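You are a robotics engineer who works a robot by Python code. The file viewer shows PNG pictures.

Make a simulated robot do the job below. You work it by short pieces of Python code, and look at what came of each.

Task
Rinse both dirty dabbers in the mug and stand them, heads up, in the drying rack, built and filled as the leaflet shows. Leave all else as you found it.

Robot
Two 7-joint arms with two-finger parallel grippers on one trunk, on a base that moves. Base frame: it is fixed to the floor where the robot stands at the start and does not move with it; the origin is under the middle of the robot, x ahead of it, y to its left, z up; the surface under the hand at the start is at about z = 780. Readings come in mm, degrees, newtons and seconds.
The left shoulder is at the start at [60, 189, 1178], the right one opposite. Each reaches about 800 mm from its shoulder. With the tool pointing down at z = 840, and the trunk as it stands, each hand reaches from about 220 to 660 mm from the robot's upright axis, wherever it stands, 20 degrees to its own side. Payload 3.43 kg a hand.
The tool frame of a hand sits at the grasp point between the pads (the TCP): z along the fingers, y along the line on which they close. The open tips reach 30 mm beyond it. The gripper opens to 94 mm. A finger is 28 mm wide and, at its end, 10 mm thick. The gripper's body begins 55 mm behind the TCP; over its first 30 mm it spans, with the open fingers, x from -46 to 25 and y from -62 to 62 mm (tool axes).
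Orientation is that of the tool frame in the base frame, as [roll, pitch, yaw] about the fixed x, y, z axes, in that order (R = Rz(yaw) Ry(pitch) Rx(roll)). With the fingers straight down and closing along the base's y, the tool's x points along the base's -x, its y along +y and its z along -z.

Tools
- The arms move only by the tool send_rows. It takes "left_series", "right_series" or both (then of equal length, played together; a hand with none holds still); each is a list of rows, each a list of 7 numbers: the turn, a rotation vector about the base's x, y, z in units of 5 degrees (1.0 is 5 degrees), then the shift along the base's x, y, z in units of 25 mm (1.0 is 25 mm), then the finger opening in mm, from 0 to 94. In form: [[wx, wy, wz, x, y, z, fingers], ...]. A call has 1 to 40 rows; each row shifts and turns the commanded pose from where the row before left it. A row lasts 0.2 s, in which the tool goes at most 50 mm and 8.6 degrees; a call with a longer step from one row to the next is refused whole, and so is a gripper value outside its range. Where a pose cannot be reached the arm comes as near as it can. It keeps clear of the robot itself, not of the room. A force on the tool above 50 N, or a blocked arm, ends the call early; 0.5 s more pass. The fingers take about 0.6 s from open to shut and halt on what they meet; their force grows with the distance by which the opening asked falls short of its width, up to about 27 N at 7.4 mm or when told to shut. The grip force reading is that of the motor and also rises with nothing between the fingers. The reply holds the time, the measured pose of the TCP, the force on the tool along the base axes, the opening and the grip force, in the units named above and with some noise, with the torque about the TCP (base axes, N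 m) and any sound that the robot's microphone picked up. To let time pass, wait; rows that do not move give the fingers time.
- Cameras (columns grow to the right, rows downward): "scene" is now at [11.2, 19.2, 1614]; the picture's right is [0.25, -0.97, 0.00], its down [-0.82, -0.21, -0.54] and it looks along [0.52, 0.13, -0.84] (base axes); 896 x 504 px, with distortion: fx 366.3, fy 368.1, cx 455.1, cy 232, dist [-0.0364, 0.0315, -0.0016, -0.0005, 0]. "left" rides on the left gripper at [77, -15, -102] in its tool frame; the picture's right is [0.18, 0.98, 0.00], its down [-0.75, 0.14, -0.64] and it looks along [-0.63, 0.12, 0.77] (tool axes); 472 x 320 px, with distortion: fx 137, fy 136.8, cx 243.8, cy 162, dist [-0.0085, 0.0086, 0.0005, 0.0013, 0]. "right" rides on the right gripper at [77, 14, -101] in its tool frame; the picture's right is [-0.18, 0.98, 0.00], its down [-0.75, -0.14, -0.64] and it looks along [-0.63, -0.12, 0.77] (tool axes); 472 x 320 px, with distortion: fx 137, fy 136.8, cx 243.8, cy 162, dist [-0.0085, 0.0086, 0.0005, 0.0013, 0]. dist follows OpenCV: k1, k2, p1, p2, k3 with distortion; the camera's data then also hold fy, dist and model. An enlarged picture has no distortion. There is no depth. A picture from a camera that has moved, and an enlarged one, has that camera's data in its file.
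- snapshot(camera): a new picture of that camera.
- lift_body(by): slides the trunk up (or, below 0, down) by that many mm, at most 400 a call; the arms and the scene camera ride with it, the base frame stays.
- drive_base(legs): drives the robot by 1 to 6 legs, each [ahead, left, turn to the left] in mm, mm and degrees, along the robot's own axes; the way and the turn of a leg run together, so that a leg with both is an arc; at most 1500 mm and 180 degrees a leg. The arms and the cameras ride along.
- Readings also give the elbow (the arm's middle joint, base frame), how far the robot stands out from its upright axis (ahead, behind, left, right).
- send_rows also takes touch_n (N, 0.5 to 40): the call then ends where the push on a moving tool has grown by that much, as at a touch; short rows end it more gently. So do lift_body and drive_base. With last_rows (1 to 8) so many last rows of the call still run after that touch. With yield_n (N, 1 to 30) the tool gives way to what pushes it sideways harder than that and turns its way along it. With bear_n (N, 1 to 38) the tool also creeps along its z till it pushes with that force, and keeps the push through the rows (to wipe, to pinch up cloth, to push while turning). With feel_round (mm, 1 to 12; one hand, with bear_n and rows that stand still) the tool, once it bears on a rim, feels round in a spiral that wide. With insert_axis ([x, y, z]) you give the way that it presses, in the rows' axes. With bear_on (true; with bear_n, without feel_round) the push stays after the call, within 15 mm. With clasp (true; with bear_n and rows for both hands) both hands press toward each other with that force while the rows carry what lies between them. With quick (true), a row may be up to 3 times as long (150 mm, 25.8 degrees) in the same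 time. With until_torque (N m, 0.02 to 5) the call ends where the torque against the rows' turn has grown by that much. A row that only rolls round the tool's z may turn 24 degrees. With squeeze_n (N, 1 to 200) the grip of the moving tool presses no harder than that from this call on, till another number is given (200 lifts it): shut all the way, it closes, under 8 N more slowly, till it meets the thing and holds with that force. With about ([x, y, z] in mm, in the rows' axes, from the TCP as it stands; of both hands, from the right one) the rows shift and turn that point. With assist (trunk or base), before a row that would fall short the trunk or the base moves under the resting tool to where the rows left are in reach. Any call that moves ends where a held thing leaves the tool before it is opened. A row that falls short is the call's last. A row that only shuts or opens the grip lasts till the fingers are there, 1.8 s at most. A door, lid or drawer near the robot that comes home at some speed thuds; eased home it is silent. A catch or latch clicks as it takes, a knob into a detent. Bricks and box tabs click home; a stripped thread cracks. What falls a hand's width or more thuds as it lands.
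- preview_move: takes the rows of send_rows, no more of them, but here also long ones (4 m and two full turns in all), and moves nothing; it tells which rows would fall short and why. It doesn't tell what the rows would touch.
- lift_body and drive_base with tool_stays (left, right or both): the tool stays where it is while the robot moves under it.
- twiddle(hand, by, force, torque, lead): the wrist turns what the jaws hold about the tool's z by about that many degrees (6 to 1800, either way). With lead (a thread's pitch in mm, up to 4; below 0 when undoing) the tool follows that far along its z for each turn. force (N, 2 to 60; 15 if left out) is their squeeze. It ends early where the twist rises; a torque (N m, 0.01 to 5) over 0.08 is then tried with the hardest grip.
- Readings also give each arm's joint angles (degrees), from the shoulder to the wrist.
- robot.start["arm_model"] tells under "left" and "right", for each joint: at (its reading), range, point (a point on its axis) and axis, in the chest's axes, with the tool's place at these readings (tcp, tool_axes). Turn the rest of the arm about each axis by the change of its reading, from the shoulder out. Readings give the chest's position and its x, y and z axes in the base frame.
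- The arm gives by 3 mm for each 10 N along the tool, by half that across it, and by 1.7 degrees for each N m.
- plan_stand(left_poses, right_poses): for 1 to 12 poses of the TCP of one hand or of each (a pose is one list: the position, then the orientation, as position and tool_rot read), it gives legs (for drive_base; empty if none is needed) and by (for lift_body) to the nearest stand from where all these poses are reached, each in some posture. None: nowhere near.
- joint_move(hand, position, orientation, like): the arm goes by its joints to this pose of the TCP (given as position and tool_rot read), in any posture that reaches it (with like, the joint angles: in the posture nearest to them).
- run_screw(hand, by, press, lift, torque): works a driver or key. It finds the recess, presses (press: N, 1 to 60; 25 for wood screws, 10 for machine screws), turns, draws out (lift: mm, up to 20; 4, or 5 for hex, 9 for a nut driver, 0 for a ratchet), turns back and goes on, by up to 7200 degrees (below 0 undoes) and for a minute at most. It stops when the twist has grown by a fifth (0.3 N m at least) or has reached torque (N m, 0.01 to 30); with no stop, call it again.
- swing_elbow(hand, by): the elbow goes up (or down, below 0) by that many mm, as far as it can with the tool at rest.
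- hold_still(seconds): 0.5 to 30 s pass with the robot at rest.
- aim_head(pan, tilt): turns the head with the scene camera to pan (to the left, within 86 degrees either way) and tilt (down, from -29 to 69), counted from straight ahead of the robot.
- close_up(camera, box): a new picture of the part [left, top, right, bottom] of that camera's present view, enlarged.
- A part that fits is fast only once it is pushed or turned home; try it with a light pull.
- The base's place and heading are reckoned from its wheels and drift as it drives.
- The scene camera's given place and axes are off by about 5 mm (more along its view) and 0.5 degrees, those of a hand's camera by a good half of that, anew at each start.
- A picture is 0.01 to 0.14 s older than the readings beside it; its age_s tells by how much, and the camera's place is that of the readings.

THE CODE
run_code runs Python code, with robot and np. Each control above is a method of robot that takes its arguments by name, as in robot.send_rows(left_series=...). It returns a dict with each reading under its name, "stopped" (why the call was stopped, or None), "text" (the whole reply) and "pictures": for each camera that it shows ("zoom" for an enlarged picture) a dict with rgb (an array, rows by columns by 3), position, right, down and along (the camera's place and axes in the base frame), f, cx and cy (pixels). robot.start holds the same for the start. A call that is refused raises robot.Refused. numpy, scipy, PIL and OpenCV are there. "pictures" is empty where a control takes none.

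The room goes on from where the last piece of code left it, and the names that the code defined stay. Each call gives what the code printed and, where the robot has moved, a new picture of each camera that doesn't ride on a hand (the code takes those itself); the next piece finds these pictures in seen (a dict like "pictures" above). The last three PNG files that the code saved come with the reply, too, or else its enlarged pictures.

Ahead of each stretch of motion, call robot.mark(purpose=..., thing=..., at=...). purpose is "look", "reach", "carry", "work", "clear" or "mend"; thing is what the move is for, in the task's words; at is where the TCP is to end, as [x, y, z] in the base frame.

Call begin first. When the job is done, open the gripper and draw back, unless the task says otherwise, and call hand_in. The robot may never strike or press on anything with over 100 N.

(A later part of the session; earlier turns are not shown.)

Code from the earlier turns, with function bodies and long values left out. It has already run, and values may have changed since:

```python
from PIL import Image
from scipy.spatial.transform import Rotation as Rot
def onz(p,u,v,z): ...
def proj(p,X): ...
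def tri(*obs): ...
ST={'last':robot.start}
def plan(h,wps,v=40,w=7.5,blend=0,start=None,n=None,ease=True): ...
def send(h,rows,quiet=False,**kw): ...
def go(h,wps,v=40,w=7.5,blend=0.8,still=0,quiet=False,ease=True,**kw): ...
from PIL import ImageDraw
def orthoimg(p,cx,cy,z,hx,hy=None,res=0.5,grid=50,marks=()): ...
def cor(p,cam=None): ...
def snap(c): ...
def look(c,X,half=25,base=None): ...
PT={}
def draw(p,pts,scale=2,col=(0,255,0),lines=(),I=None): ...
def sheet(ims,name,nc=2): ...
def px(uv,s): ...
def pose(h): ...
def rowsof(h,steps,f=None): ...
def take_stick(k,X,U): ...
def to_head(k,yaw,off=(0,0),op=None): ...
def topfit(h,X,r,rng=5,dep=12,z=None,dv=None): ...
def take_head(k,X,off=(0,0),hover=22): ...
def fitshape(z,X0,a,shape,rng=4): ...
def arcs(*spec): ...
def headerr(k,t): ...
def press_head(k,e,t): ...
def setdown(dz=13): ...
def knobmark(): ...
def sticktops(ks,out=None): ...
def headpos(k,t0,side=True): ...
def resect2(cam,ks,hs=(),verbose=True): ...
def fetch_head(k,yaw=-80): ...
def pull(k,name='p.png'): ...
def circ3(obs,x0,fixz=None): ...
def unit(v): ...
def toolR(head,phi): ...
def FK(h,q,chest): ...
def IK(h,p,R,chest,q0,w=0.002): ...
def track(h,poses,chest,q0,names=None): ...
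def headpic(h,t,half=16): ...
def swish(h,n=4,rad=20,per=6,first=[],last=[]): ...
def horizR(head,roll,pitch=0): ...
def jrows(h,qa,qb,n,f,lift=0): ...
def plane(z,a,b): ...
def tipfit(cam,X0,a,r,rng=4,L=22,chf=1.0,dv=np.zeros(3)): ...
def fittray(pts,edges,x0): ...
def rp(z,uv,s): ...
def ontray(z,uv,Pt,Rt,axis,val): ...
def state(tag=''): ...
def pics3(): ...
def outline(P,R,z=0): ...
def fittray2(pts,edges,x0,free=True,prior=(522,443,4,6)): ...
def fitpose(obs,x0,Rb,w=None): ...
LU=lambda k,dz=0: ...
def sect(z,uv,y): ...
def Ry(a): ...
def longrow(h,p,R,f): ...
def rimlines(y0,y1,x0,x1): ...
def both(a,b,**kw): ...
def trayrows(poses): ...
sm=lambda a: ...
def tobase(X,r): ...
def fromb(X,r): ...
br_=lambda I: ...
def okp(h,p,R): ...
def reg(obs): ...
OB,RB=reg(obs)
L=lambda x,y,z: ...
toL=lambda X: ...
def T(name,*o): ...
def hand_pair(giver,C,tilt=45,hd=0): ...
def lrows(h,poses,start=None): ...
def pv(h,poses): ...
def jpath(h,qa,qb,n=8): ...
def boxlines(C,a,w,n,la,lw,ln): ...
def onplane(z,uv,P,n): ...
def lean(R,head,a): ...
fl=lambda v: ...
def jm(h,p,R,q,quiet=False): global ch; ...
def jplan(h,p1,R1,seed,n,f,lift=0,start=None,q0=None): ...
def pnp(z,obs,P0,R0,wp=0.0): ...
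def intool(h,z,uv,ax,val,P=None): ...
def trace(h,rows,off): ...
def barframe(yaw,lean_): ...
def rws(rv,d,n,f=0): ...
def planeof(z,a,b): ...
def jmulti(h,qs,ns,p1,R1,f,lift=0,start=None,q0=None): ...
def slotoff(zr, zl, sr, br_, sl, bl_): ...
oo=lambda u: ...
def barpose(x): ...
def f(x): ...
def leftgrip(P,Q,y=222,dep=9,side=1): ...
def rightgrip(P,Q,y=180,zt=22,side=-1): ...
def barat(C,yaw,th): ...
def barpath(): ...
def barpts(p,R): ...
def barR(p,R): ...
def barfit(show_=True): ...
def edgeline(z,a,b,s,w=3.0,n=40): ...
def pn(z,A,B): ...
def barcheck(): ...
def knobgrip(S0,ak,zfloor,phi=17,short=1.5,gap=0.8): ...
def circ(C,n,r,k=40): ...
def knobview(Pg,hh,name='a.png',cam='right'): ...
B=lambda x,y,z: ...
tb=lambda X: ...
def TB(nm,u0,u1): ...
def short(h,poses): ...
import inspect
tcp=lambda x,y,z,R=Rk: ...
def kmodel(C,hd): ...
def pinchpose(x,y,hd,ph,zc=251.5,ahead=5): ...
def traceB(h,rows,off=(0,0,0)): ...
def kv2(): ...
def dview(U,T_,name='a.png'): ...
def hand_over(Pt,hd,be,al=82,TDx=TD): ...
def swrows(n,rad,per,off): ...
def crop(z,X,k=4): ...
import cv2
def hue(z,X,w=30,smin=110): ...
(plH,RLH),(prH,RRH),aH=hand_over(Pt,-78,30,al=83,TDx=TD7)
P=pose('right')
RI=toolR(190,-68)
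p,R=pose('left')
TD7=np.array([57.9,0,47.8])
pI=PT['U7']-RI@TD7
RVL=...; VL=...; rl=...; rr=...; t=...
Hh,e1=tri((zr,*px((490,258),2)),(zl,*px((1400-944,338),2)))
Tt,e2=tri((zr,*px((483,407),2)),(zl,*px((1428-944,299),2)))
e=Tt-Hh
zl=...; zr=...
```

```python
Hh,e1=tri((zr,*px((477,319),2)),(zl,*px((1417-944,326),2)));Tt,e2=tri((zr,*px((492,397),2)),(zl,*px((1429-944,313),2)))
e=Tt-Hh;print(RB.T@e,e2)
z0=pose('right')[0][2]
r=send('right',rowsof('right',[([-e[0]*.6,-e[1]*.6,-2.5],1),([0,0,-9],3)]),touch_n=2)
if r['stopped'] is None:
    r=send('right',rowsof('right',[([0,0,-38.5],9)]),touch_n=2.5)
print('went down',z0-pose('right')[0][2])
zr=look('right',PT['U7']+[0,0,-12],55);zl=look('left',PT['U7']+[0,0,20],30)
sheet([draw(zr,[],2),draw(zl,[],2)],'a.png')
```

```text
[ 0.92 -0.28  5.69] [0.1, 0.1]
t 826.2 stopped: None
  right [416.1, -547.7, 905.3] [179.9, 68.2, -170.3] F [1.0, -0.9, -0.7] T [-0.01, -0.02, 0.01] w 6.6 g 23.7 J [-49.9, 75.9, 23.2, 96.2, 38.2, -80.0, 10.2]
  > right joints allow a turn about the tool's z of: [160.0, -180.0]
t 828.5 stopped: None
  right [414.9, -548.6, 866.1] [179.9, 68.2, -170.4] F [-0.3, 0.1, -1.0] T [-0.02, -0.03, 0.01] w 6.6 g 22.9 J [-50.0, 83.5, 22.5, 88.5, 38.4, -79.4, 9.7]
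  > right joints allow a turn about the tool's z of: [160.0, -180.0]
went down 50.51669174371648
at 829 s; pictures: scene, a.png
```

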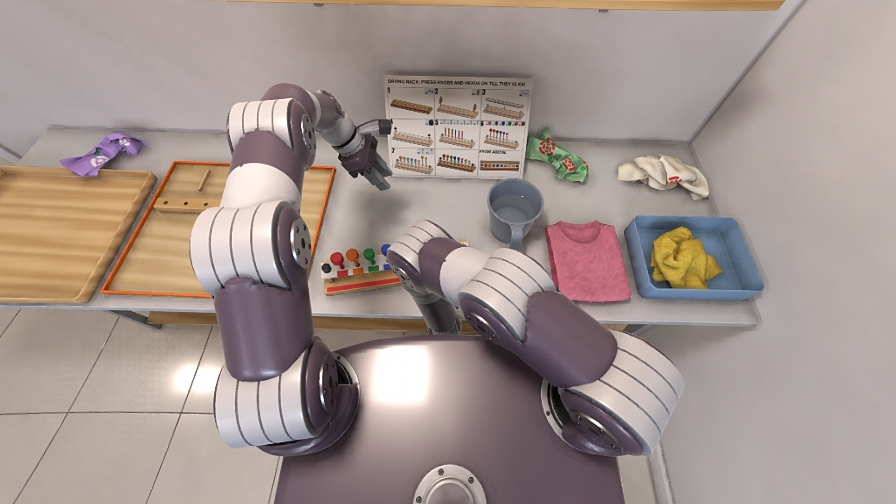

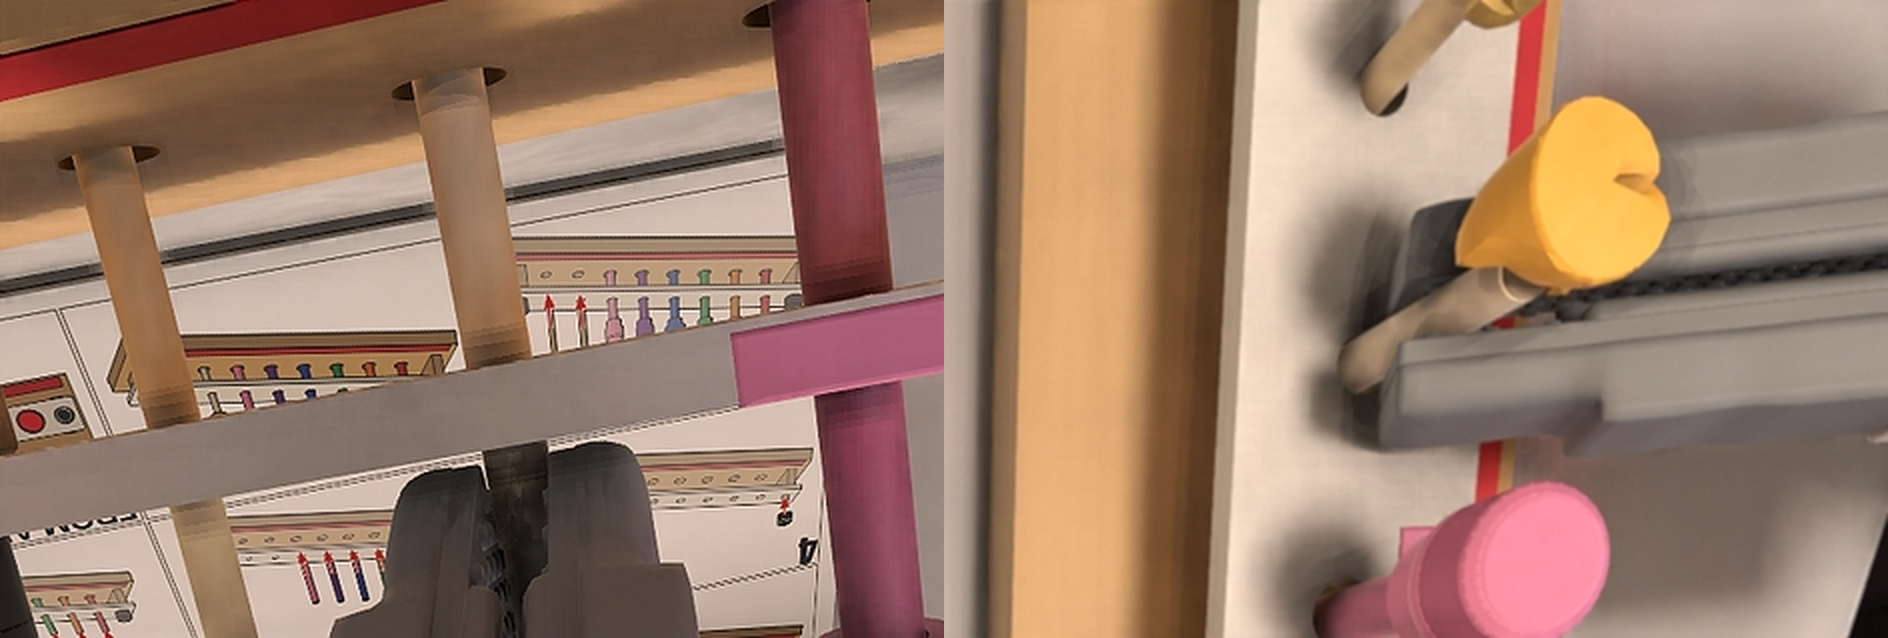

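```python
r=send('right',rowsof('right',[([0,0,-1.8],2)]),touch_n=2)
robot.mark(purpose='clear',thing='large dabber',at=fl(pose('right')[0]))
r=send('right',[[0,0,0,0,0,0,14.],[0,0,0,0,0,0,23.],[0,0,0,0,0,0,23.]])
zr=look('right',PT['U7']+[0,0,5],60);zl=look('left',PT['U7']+[0,0,20],30)
sheet([draw(zr,[],2),draw(zl,[],2)],'a.png')
zlf=look('scene',np.array([800,-605,915.]),260);draw(zlf,[],2).save('b.png')
```

```text
t 829.2 stopped: None
  right [416.1, -547.3, 865.6] [179.9, 68.1, -170.3] F [-0.3, -0.2, 0.7] T [0.01, 0.02, 0.01] w 6.6 g 23.8 J [-50.0, 83.8, 22.4, 88.2, 38.4, -79.4, 9.7]
  > right joints allow a turn about the tool's z of: [160.0, -180.0]
t 830.4 stopped: None
  right [416.0, -547.5, 865.8] [-179.8, 68.1, -170.2] F [0.0, -0.2, 0.6] T [-0.02, -0.01, 0.03] w 22.5 g 0.0 J [-50.0, 83.7, 22.5, 88.4, 38.4, -79.3, 9.6]
  > right joints allow a turn about the tool's z of: [160.0, -180.0]
at 830 s; pictures: scene, a.png, b.png
```

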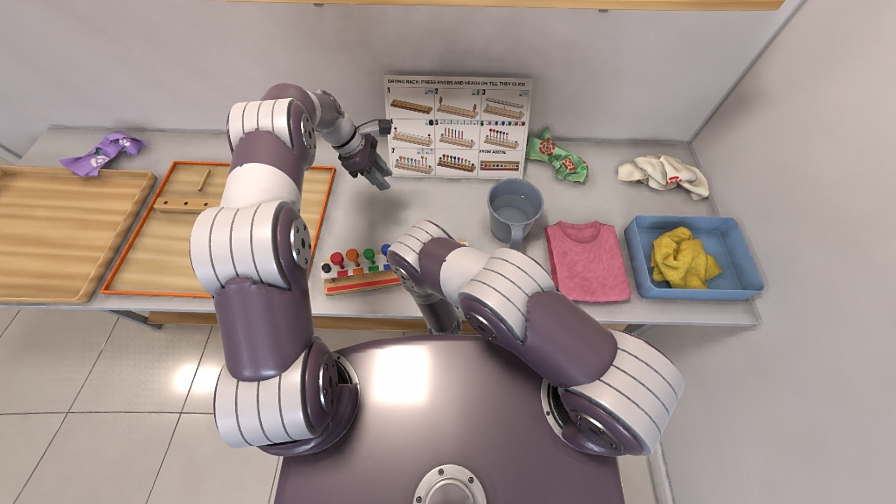

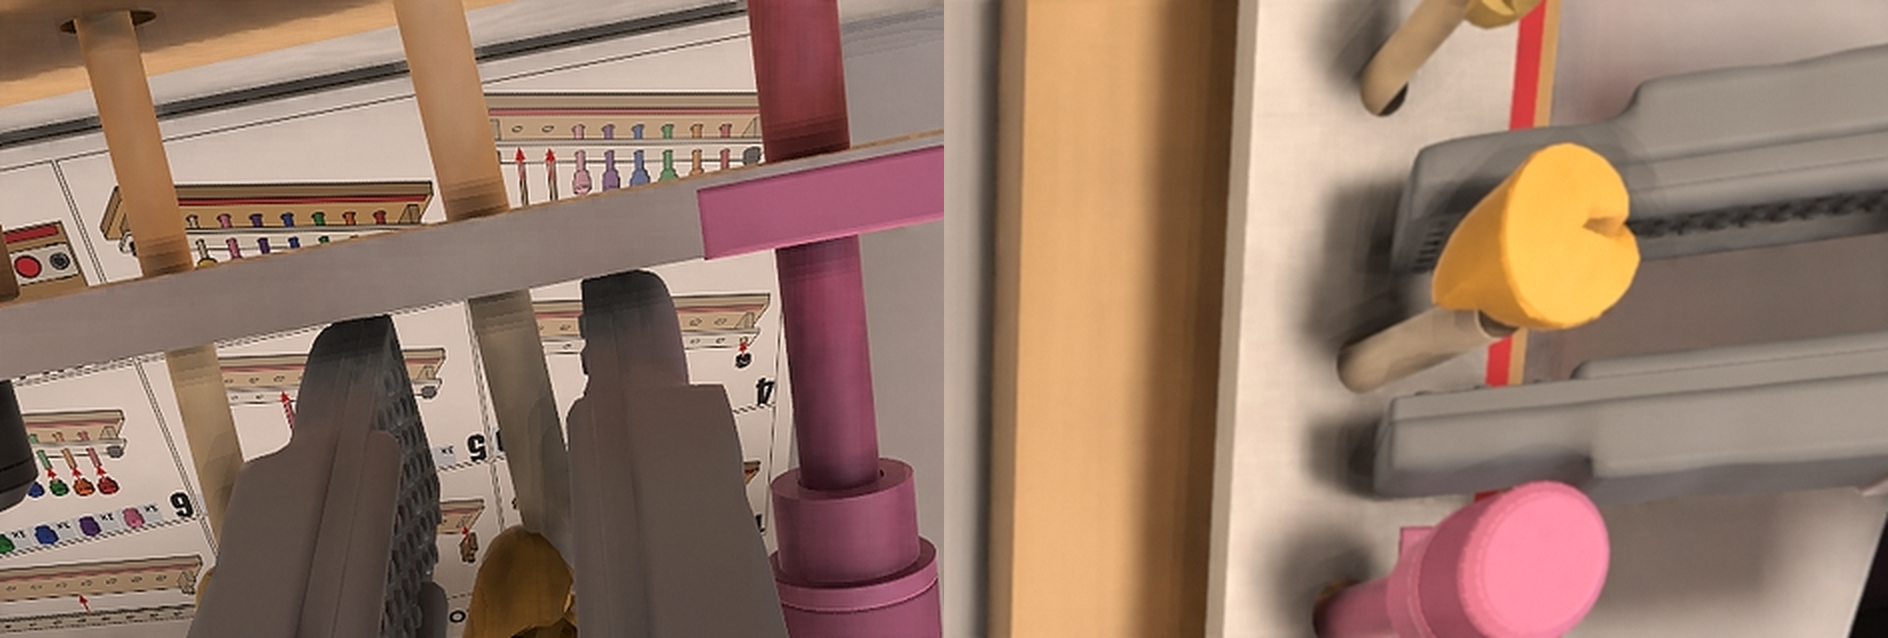

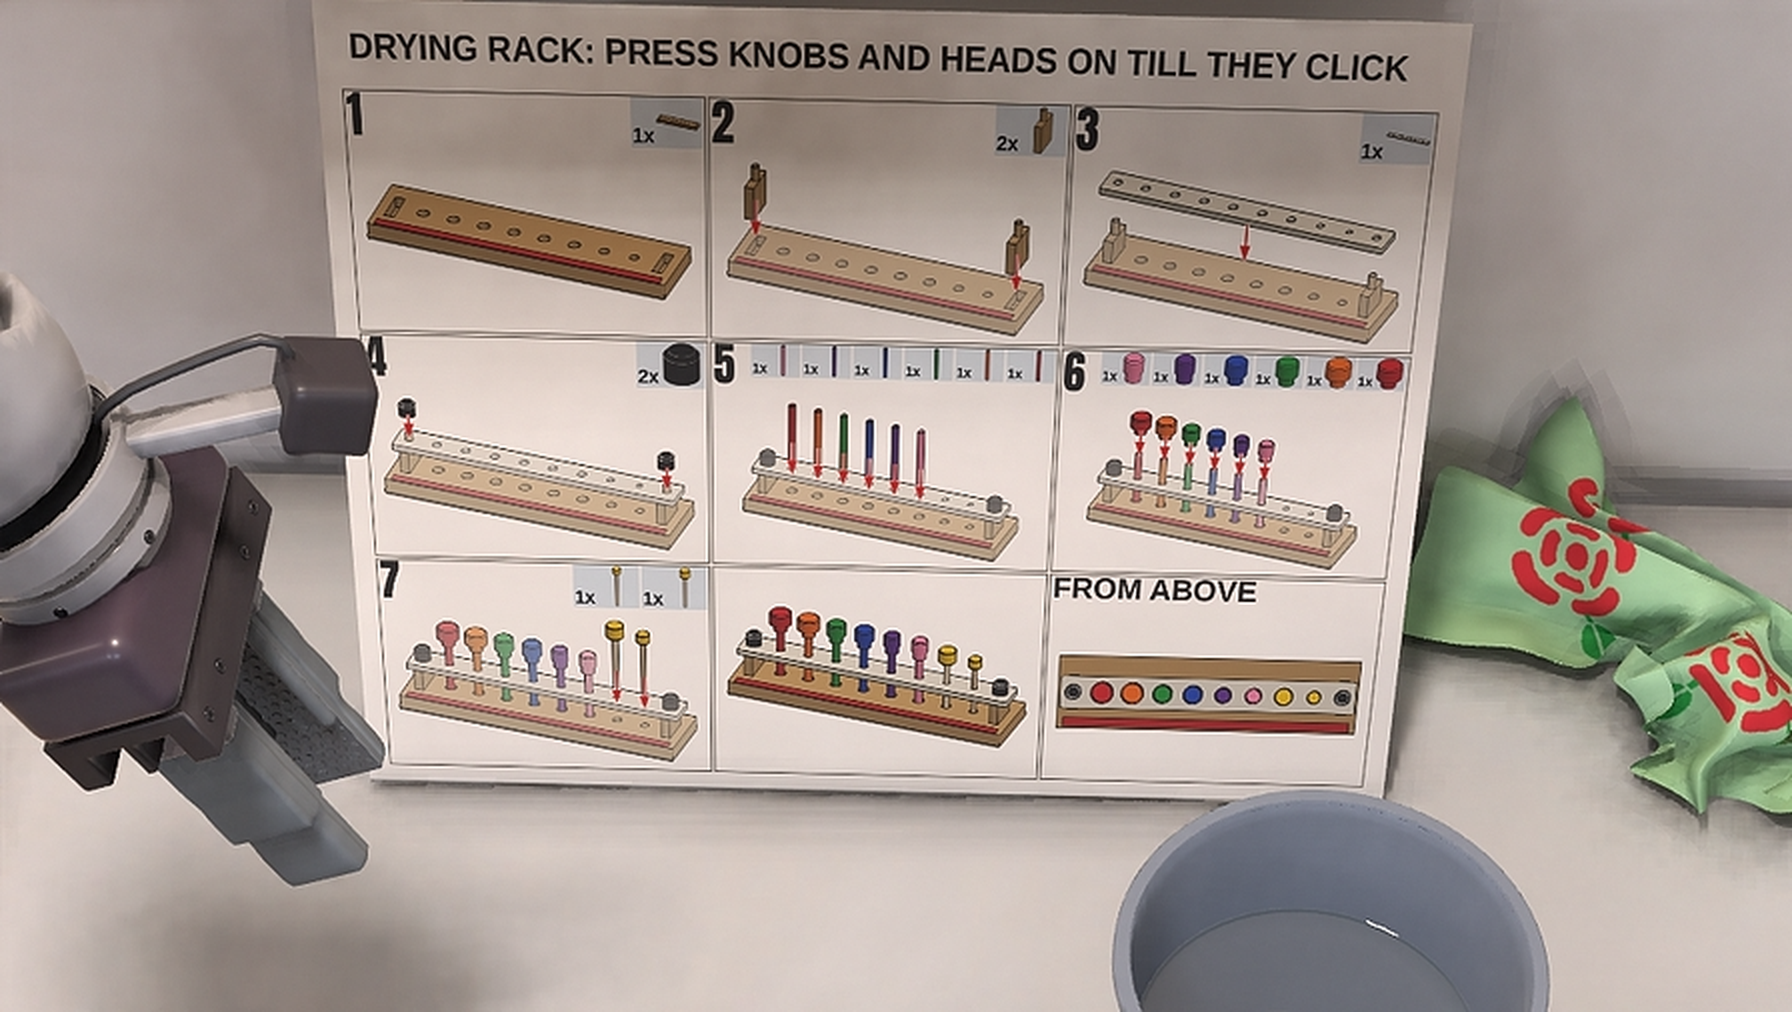

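```python
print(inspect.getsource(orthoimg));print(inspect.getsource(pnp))
s0=cor(robot.start['pictures']['scene'],'scene');sN=snap('scene')
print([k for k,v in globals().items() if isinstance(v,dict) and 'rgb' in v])
def ortho(p,z,x0=250,x1=950,y0=-1450,y1=1000,res=1.35):
    xs=np.arange(x1,x0,-res);ys=np.arange(y1,y0,-res);X,Y=np.meshgrid(xs,ys,indexing='ij');uv=proj(p,np.stack([X.ravel(),Y.ravel(),np.full(X.size,z)],1)).astype(np.float32)
    im=cv2.remap(p['rgb'],uv[:,0].reshape(X.shape),uv[:,1].reshape(X.shape),cv2.INTER_CUBIC);I=Image.fromarray(im);d=ImageDraw.Draw(I)
    for y in range(-1400,1000,100): d.line([((y1-y)/res,0),((y1-y)/res,8)],fill=(255,0,0));d.text(((y1-y)/res+2,8),str(y),fill=(255,0,0))
    for x in range(300,950,100): d.line([(0,(x1-x)/res),(8,(x1-x)/res)],fill=(255,0,0));d.text((10,(x1-x)/res-4),str(x),fill=(255,0,0))
    return I
sheet([ortho(s0,785),ortho(sN,785)],'a.png',1)
```

```text
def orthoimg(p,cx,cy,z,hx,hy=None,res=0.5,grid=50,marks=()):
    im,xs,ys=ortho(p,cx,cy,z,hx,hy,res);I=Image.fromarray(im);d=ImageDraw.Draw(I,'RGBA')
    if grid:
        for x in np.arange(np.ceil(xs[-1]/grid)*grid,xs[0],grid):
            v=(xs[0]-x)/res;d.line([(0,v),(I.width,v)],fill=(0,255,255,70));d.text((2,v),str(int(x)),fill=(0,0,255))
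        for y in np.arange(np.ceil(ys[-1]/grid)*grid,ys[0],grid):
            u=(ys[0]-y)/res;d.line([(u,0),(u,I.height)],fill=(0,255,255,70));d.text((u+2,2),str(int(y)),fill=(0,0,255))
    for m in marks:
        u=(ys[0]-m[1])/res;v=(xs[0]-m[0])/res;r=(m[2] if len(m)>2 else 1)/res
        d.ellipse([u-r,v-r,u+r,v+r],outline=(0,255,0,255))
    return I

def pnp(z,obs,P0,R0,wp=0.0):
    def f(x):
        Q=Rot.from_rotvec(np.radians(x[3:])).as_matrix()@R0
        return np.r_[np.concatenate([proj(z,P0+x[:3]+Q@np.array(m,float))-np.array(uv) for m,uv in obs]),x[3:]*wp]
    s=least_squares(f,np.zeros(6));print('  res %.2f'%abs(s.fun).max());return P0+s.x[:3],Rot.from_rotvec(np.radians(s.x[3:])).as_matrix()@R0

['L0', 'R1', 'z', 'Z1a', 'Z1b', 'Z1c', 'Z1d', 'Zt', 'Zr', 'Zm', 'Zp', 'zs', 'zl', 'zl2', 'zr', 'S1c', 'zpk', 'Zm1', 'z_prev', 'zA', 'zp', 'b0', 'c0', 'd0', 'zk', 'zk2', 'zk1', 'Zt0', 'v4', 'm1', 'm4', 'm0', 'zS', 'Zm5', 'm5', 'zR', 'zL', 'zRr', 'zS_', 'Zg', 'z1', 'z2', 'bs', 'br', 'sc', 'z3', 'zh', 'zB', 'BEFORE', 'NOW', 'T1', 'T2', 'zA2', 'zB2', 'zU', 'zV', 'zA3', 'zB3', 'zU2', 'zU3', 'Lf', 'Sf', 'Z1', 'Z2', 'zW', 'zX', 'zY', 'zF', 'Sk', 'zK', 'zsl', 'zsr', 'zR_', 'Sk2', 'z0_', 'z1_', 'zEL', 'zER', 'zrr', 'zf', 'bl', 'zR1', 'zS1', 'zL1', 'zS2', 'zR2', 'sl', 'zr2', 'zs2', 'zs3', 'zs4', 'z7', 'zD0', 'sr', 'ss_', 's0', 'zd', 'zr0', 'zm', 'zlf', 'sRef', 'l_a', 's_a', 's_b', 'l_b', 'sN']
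at 830 s; pictures: a.png
```

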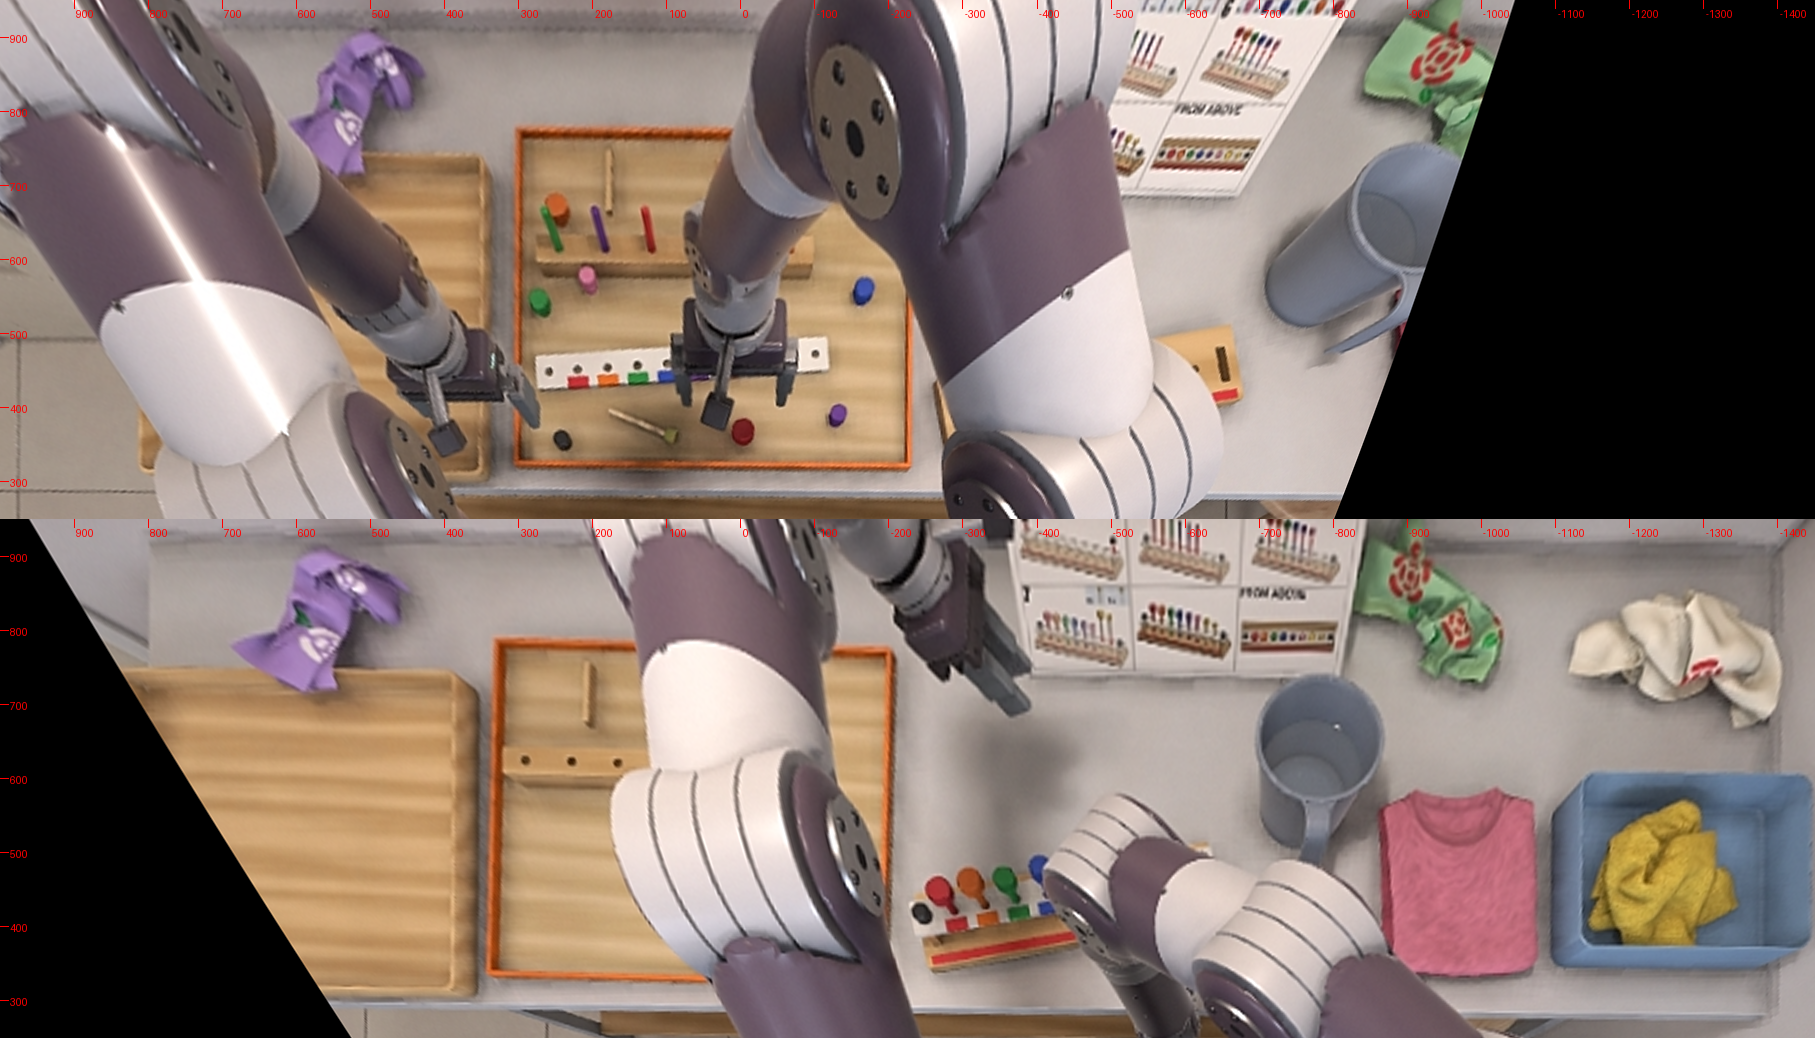

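```python
orthobig=ortho
def ortho(p,cx,cy,z,hx,hy=None,res=0.5):
    hy=hy or hx;xs=np.arange(cx+hx,cx-hx-1e-6,-res);ys=np.arange(cy+hy,cy-hy-1e-6,-res);X,Y=np.meshgrid(xs,ys,indexing='ij')
    uv=proj(p,np.stack([X.ravel(),Y.ravel(),np.full(X.size,z)],1)).astype(np.float32)
    return cv2.remap(p['rgb'],uv[:,0].reshape(X.shape),uv[:,1].reshape(X.shape),cv2.INTER_CUBIC),xs,ys
BLc=onz(zlf,*px((373,779),2),781);BRc=onz(zlf,*px((1385,797),2),781);TRc=onz(zlf,*px((1472,22),2),1051);print(BLc,BRc,TRc,np.linalg.norm(BLc-BRc),np.linalg.norm(TRc-BRc))
sl_=unit(TRc-BRc);print(sl_,np.degrees(np.arccos(sl_[2])))
ey=unit(BLc-BRc);hl=np.degrees(np.arctan2(ey[1],ey[0]))-90;print('heading',hl)
sC=(905-781)/sl_[2];EL=BLc+sl_*sC;ER=BRc+sl_*sC;print(EL,ER)
RLc=horizR(hl,90,42);RRc=horizR(hl,-90,42);mv=np.array([-42,150,0.])
for st in [(-5,-600),(50,-540),(90,-525)]:
    c=np.array([st[0],st[1],1268.]);print(st)
    for d in (np.zeros(3),mv):
        pl_=EL+ey*26+d;pr_=ER-ey*26+d
        ql,el=IK('left',pl_,RLc,c,np.array([0,70,10,60,0,-20,90.]));ql2,el2=IK('left',pl_,RLc,c,np.array([0,70,10,60,0,-20,-90.]))
        qr,er=IK('right',pr_,RRc,c,np.array([0,70,10,60,0,-20,-90.]))
        print('  L',np.round(ql),round(el,1),np.round(ql2),round(el2,1),'R',np.round(qr),round(er,1))
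```

```text
[ 740.36 -390.02  781.  ] [ 739.75 -811.56  781.  ] [ 876.08 -808.24 1051.  ] 421.5391153469947 302.48170845059605
[0.45 0.01 0.89] 26.796169714761724
heading -0.08245351994251848
[ 802.97 -388.49  905.  ] [ 802.36 -810.03  905.  ]
(-5, -600)
  L [  4. 109. -12.  28.  96.   2. 172.] 38.2 [   5.  112.  -12.   20.   18.    9. -111.] 38.4 R [   4.  112.  -12.   20.   16.    9. -108.] 37.5
  L [ 19. 109. -12.  30.  86.  12. 172.] 28.1 [  19.  112.  -12.   20. -131.  -16.   30.] 27.7 R [ -10.  107.  -12.   34.   89.   -7. -172.] 13.3
(50, -540)
  L [ -1. 105. -12.  37. 164.  -3. 107.] 0.2 [ -1. 101.  -2.  29. -10.   4. -79.] 0.0 R [  11.  112.  -12.   20. -147.  -15.   51.] 1.8
  L [ 16.  85.  20.  29.  97.  12. 162.] 0.0 [ 16.  95.  -6.  51. -61. -13. -41.] 0.0 R [  -5.   86.    6.   53.   17.  -13. -103.] 0.0
(90, -525)
  L [ -3.  78.  41.  13. 100.  -2. 172.] 0.0 [ -3.  85.   7.  52.  10. -12. -98.] 0.0 R [ 14.  93.  -5.  53. -51. -13. -49.] 0.0
  L [ 15.  69.  45.  27. 124.  14. 135.] 0.0 [ 15.  81.   7.  63. -33. -21. -70.] 0.0 R [ -4.  76.  15.  64.   7. -22. -94.] 0.0
at 830 s; pictures: none, as the robot has not moved
```

```python
rb=ST['last'];print(rb['robot x, y, heading']);ch=np.array(rb['chest position'])
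S3=np.array([90,-527,0.]);DR=S3-np.array([*rb['robot x, y, heading'][:2],0]);print(DR)
RLc=horizR(0,90,35);RRc=horizR(0,-90,35);zc=RLc[:,2]
preL=EL+ey*36-zc*75+[0,0,8];preR=ER-ey*36-zc*75+[0,0,8];print(preL,preR)
p,R=pose('right');u=np.array([np.cos(np.radians(10)),np.sin(np.radians(10)),0])
Rmid=Rot.from_rotvec(Rot.from_matrix(RRc@R.T).as_rotvec()*.45).as_matrix()@R
rr=plan('right',[(p-u*12,R,23),(p-u*34+[0,0,8],R,23),(p-u*42+[0,-12,85],R,26),(np.array([455,-770,1060.]),Rmid,40),(preR-DR,RRc,56)],v=27,w=6.5,blend=0.6)
rl=jplan('left',preL-DR,RLc,[-3,75,7,65,5,-25,-95],len(rr)-2,56,lift=40);rl=[[0]*6+[30.]]*2+rl
print(len(rr));trace('right',rr,(0,0,30));trace('right',rr,(77,14,-101));trace('left',rl,(0,0,30));trace('left',rl,(77,-15,-101))
print(robot.preview_move(left_series=rl,right_series=rr)['text'][:600])
```

```text
[-5.5, -600.2, 0.9]
[95.5 73.2  0. ]
[ 741.58 -352.49  956.02] [ 740.87 -846.03  956.02]
left to [-2.0, 67.0, 15.0, 80.0, 3.0, -38.0, -91.0] err 0.0 max step 8 9.2 min z 956
25
[-10.  79. 855.] [-30.  78. 867.] [-35.  74. 892.] [-39.  70. 918.] [-40.  61. 939.] [-36.  39. 952.] [-32.  16. 964.] [-27.  -7. 975.] [-23. -30. 987.] [-18. -54. 998.] [ -14.  -77. 1010.] [  -9. -100. 1021.] [  -5. -123. 1033.] [   1. -146. 1041.] [  15. -166. 1035.] [  31. -184. 1024.] [  47. -203. 1013.] [  63. -221. 1003.] [  79. -240.  992.] [  95. -258.  981.] [ 111. -277.  971.] [ 127. -296.  960.] [ 143. -314.  949.] [ 154. -327.  942.] [ 159. -333.  939.] 
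[-161.   94.  833.] [-180.   93.  845.] [-186.   89.  870.] [-189.   86.  896.] [-190.   75.  918.] [-187.   48.  932.] [-183.   19.  945.] [-179.  -10.  959.] [-174.  -39.  973.] [-170.  -67.  988.] [-165.  -96. 1003.] [-160. -124. 1018.] [-155. -152. 1033.] [-148. -179. 1046.] [-133. -203. 1045.] [-115. -225. 1039.] [ -98. -247. 1034.] [ -80. -269. 1029.] [ -62. -290. 1024.] [ -43. -311. 1020.] [ -25. -331. 1015.] [  -6. -350. 1011.] [  12. -369. 1007.] [  26. -382. 1004.] [  31. -388. 1002.] 
[135. 169. 994.] [135. 169. 994.] [138. 171. 991.] [145. 175. 986.] [152. 178. 981.] [159. 182. 978.] [166. 186. 974.] [173. 189. 971.] [180. 192. 969.] [187. 194. 966.] [194. 196. 964.] [200. 197. 962.] [207. 197. 960.] [213. 197. 958.] [218. 196. 956.] [224. 194. 954.] [229. 192. 952.] [233. 188. 949.] [237. 184. 947.] [241. 179. 945.] [244. 173. 943.] [246. 167. 941.] [247. 160. 940.] [247. 155. 939.] [248. 153. 939.] 
[ 146.  149. 1145.] [ 146.  149. 1145.] [ 142.  148. 1142.] [ 132.  147. 1136.] [ 123.  148. 1128.] [ 115.  151. 1120.] [ 107.  154. 1111.] [ 100.  159. 1102.] [  94.  166. 1092.] [  89.  173. 1082.] [  86.  181. 1072.] [  84.  190. 1061.] [  84.  199. 1052.] [  86.  209. 1042.] [  89.  218. 1034.] [  93.  227. 1026.] [  99.  235. 1019.] [ 105.  241. 1013.] [ 112.  247. 1008.] [ 120.  251. 1004.] [ 127.  253. 1002.] [ 135.  254. 1001.] [ 141.  252. 1001.] [ 146.  250. 1001.] [ 147.  249. 1002.] 
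every row is in reach
at 830 s; pictures: scene
```

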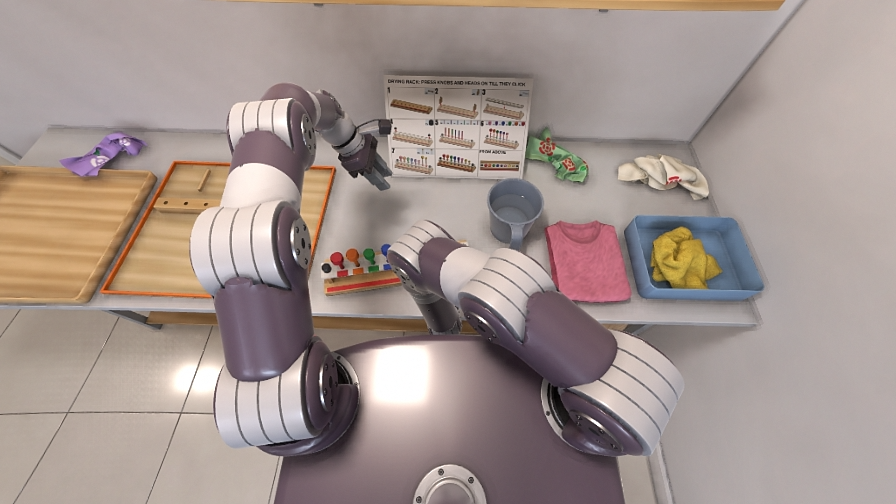

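```python
robot.mark(purpose='clear',thing='large dabber',at=fl(p-u*42+[0,-8,70]))
r=go('right',[(p-u*12,R,23),(p-u*34+[0,0,8],R,23),(p-u*42+[0,-8,70],R,26)],v=14,blend=0.6)
zr=look('right',L(0,70,850),75);zl=look('left',L(0,70,860),55)
sheet([draw(zr,[],2).rotate(180),draw(zl,[],2)],'a.png')
```

```text
t 832.5 stopped: None
  right [374.9, -563.9, 935.2] [-179.8, 67.9, -170.0] F [-0.5, -0.7, -0.2] T [0.01, -0.01, -0.01] w 26.7 g 0.1 J [-55.2, 68.6, 28.7, 105.1, 42.3, -84.0, 16.1]
  > right joints allow a turn about the tool's z of: [160.0, -190.0]
at 833 s; pictures: scene, a.png
```

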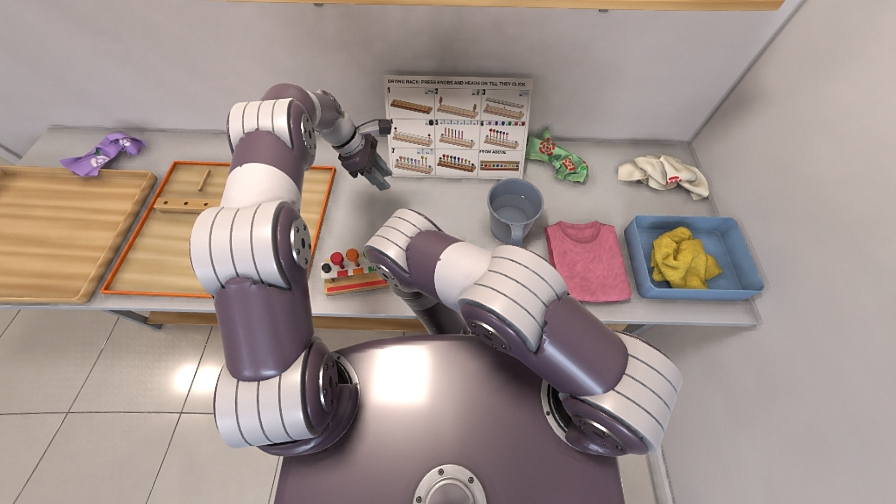

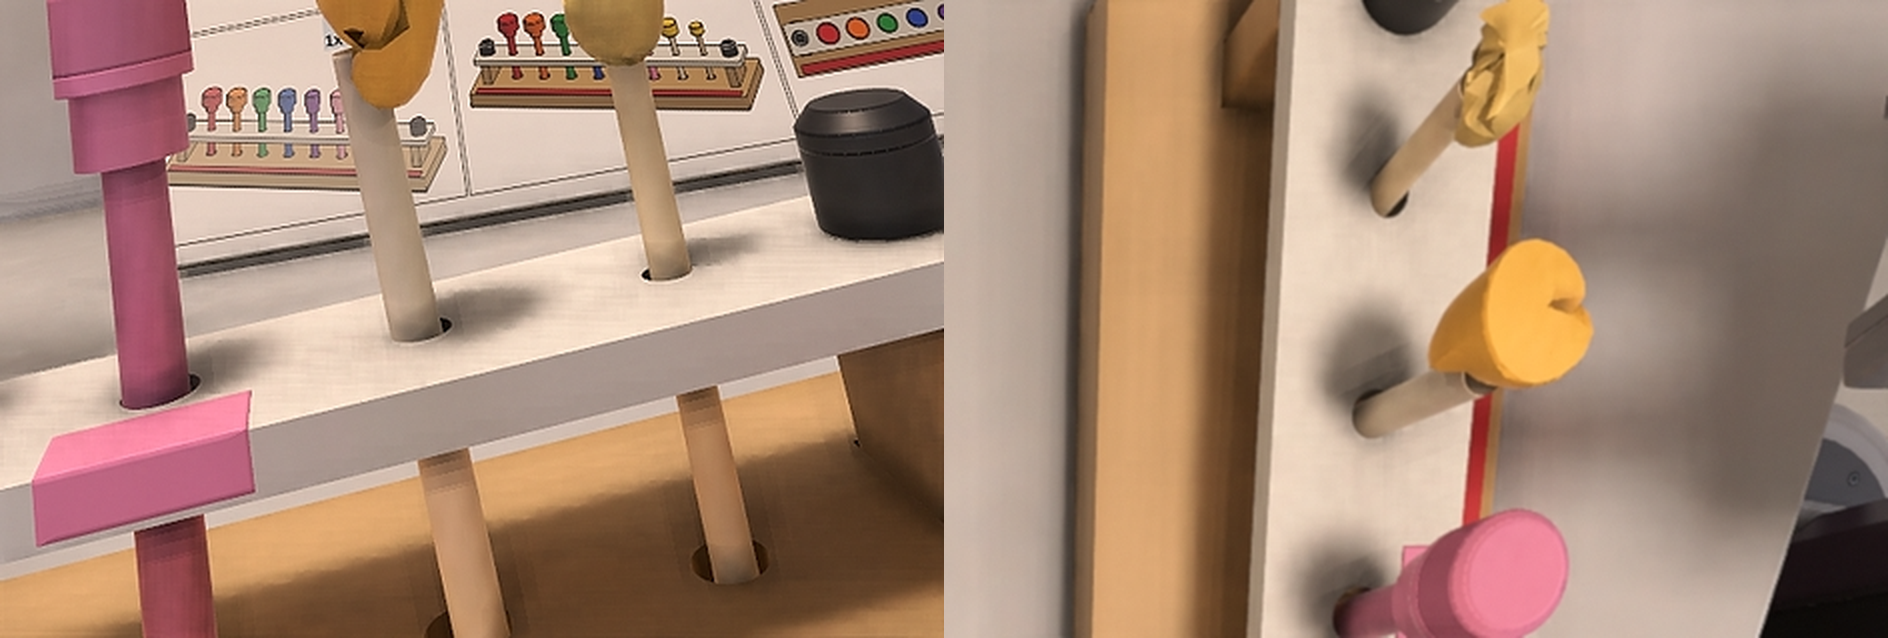

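```python
p,R=pose('right')
rr=plan('right',[(p+[10,-30,50],R,30),(np.array([455,-770,1060.]),Rmid,40),(preR-DR,RRc,56)],v=27,w=6.5,blend=0.8,n=26)
rl=jplan('left',preL-DR,RLc,[-3,75,7,65,5,-25,-95],26,56,lift=40)
t=robot.preview_move(left_series=rl,right_series=rr)['text'];print(t[:400])
if 'every row' in t:
    robot.mark(purpose='mend',thing='leaflet (reach for its side edges)',at=fl(preR-DR))
    r=both(rl,rr)
    sheet([draw(snap('left'),[EL],2),draw(snap('right'),[ER],2)],'a.png')
    zs=look('scene',L(0,180,838),190);draw(zs,[],2).save('b.png')
```

```text
left to [-2.0, 67.0, 15.0, 80.0, 3.0, -38.0, -91.0] err 0.0 max step 7 8.1 min z 956
every row is in reach
t 840.3 stopped: None
  left [647.9, -426.8, 955.9] [125.5, -0.6, 90.5] F [0.3, -0.3, -0.8] T [0.0, 0.03, 0.02] w 56.0 g 0.1 J [-3.4, 47.5, 84.3, 3.6, -164.8, 10.3, 76.2]
  right [643.6, -918.9, 956.5] [-125.5, 0.2, -89.7] F [-0.3, 0.5, -0.2] T [0.02, 0.0, 0.0] w 55.5 g 0.1 J [18.4, 71.1, 6.7, 82.5, -25.1, -36.2, -79.6]
  > left joints allow a turn about the tool's z of: [0.0, 0.0]
  > right joints allow a turn about the tool's z of: [250.0, -90.0]
at 840 s; pictures: scene, a.png, b.png
```

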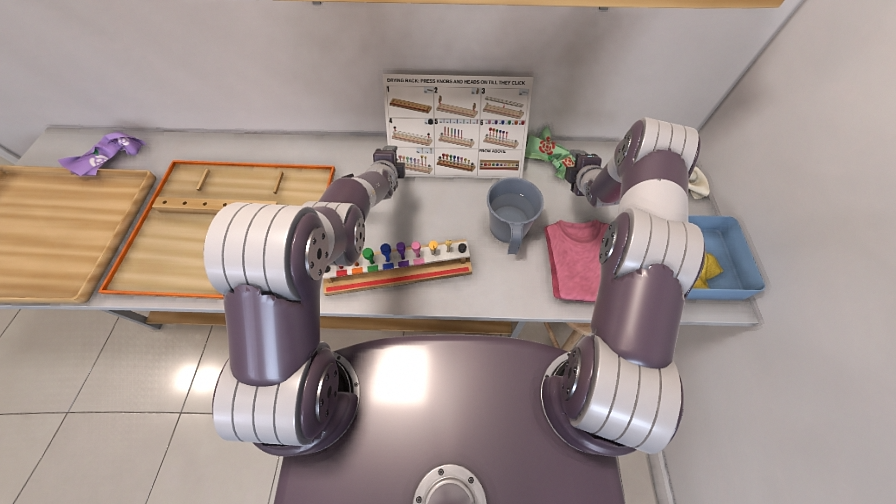

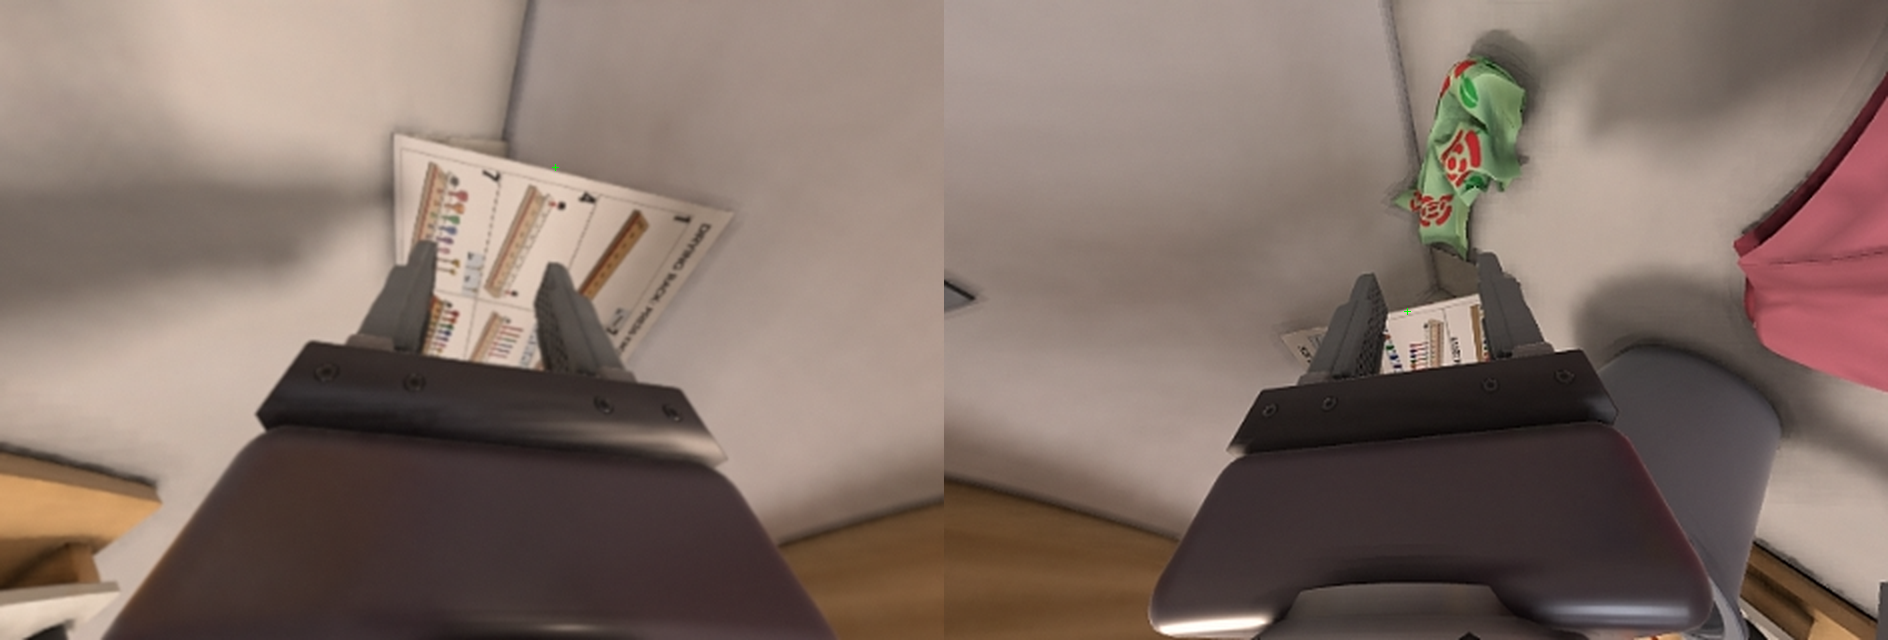

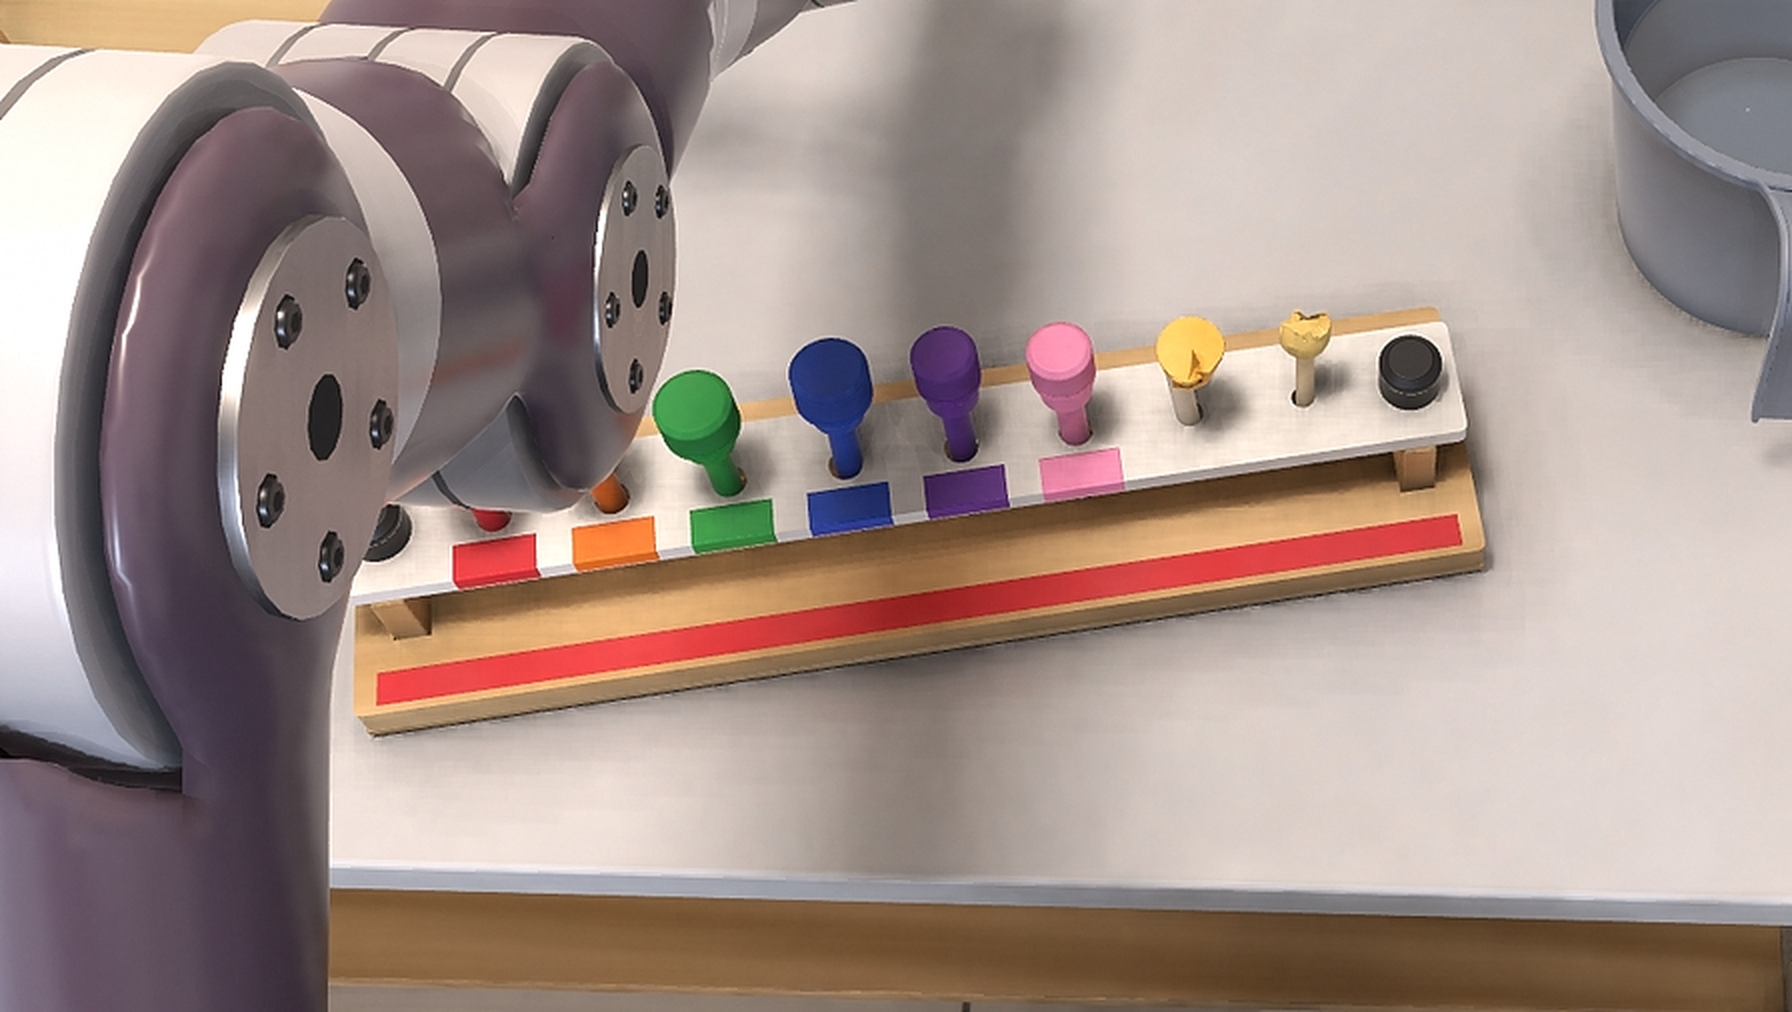

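```python
qa=np.array(ST['last']['left_joint angles'],float);ch=np.array(ST['last']['chest position'])
tg=preL-DR+[-10,10,15]
qb,e=IK('left',tg,RLc,ch,np.array([-2,60,25,72,3,-33,-91.]));print(np.round(qb),e)
for a in np.linspace(0,1,9):
    P_,Q_,pts=FK('left',qa+(qb-qa)*a,ch);print(np.round(P_+Q_@[0,0,30]),np.round(P_+Q_@[77,-15,-101]),np.round(pts[5]),np.round(pts[3]))
rows=plan('left',[(pose('left')[0]+zc*75+[0,-24,-8],RLc)],v=15)
print(robot.preview_move(left_series=rows)['text'][:400])
```

```text
[ -0.  57.  28.  77.   1. -37. -90.] 1.0097906965711445e-05
[ 676. -438.  942.] [ 561. -361. 1006.] [ 484. -438. 1078.] [ 269. -425. 1246.]
[ 655. -434.  907.] [ 552. -357.  991.] [ 489. -436. 1073.] [ 284. -425. 1254.]
[ 634. -444.  884.] [ 546. -361.  977.] [ 492. -433. 1071.] [ 298. -424. 1263.]
[ 619. -465.  875.] [ 544. -369.  967.] [ 493. -430. 1070.] [ 311. -423. 1273.]
[ 616. -485.  880.] [ 546. -378.  963.] [ 493. -427. 1071.] [ 322. -422. 1284.]
[ 625. -496.  895.] [ 551. -383.  966.] [ 490. -424. 1073.] [ 332. -420. 1296.]
[ 641. -490.  915.] [ 556. -379.  977.] [ 485. -421. 1077.] [ 340. -419. 1309.]
[ 656. -463.  936.] [ 556. -363.  994.] [ 477. -418. 1082.] [ 347. -417. 1322.]
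[ 661. -416.  954.] [ 545. -339. 1017.] [ 468. -416. 1089.] [ 352. -415. 1335.]
every row is in reach
at 840 s; pictures: scene
```

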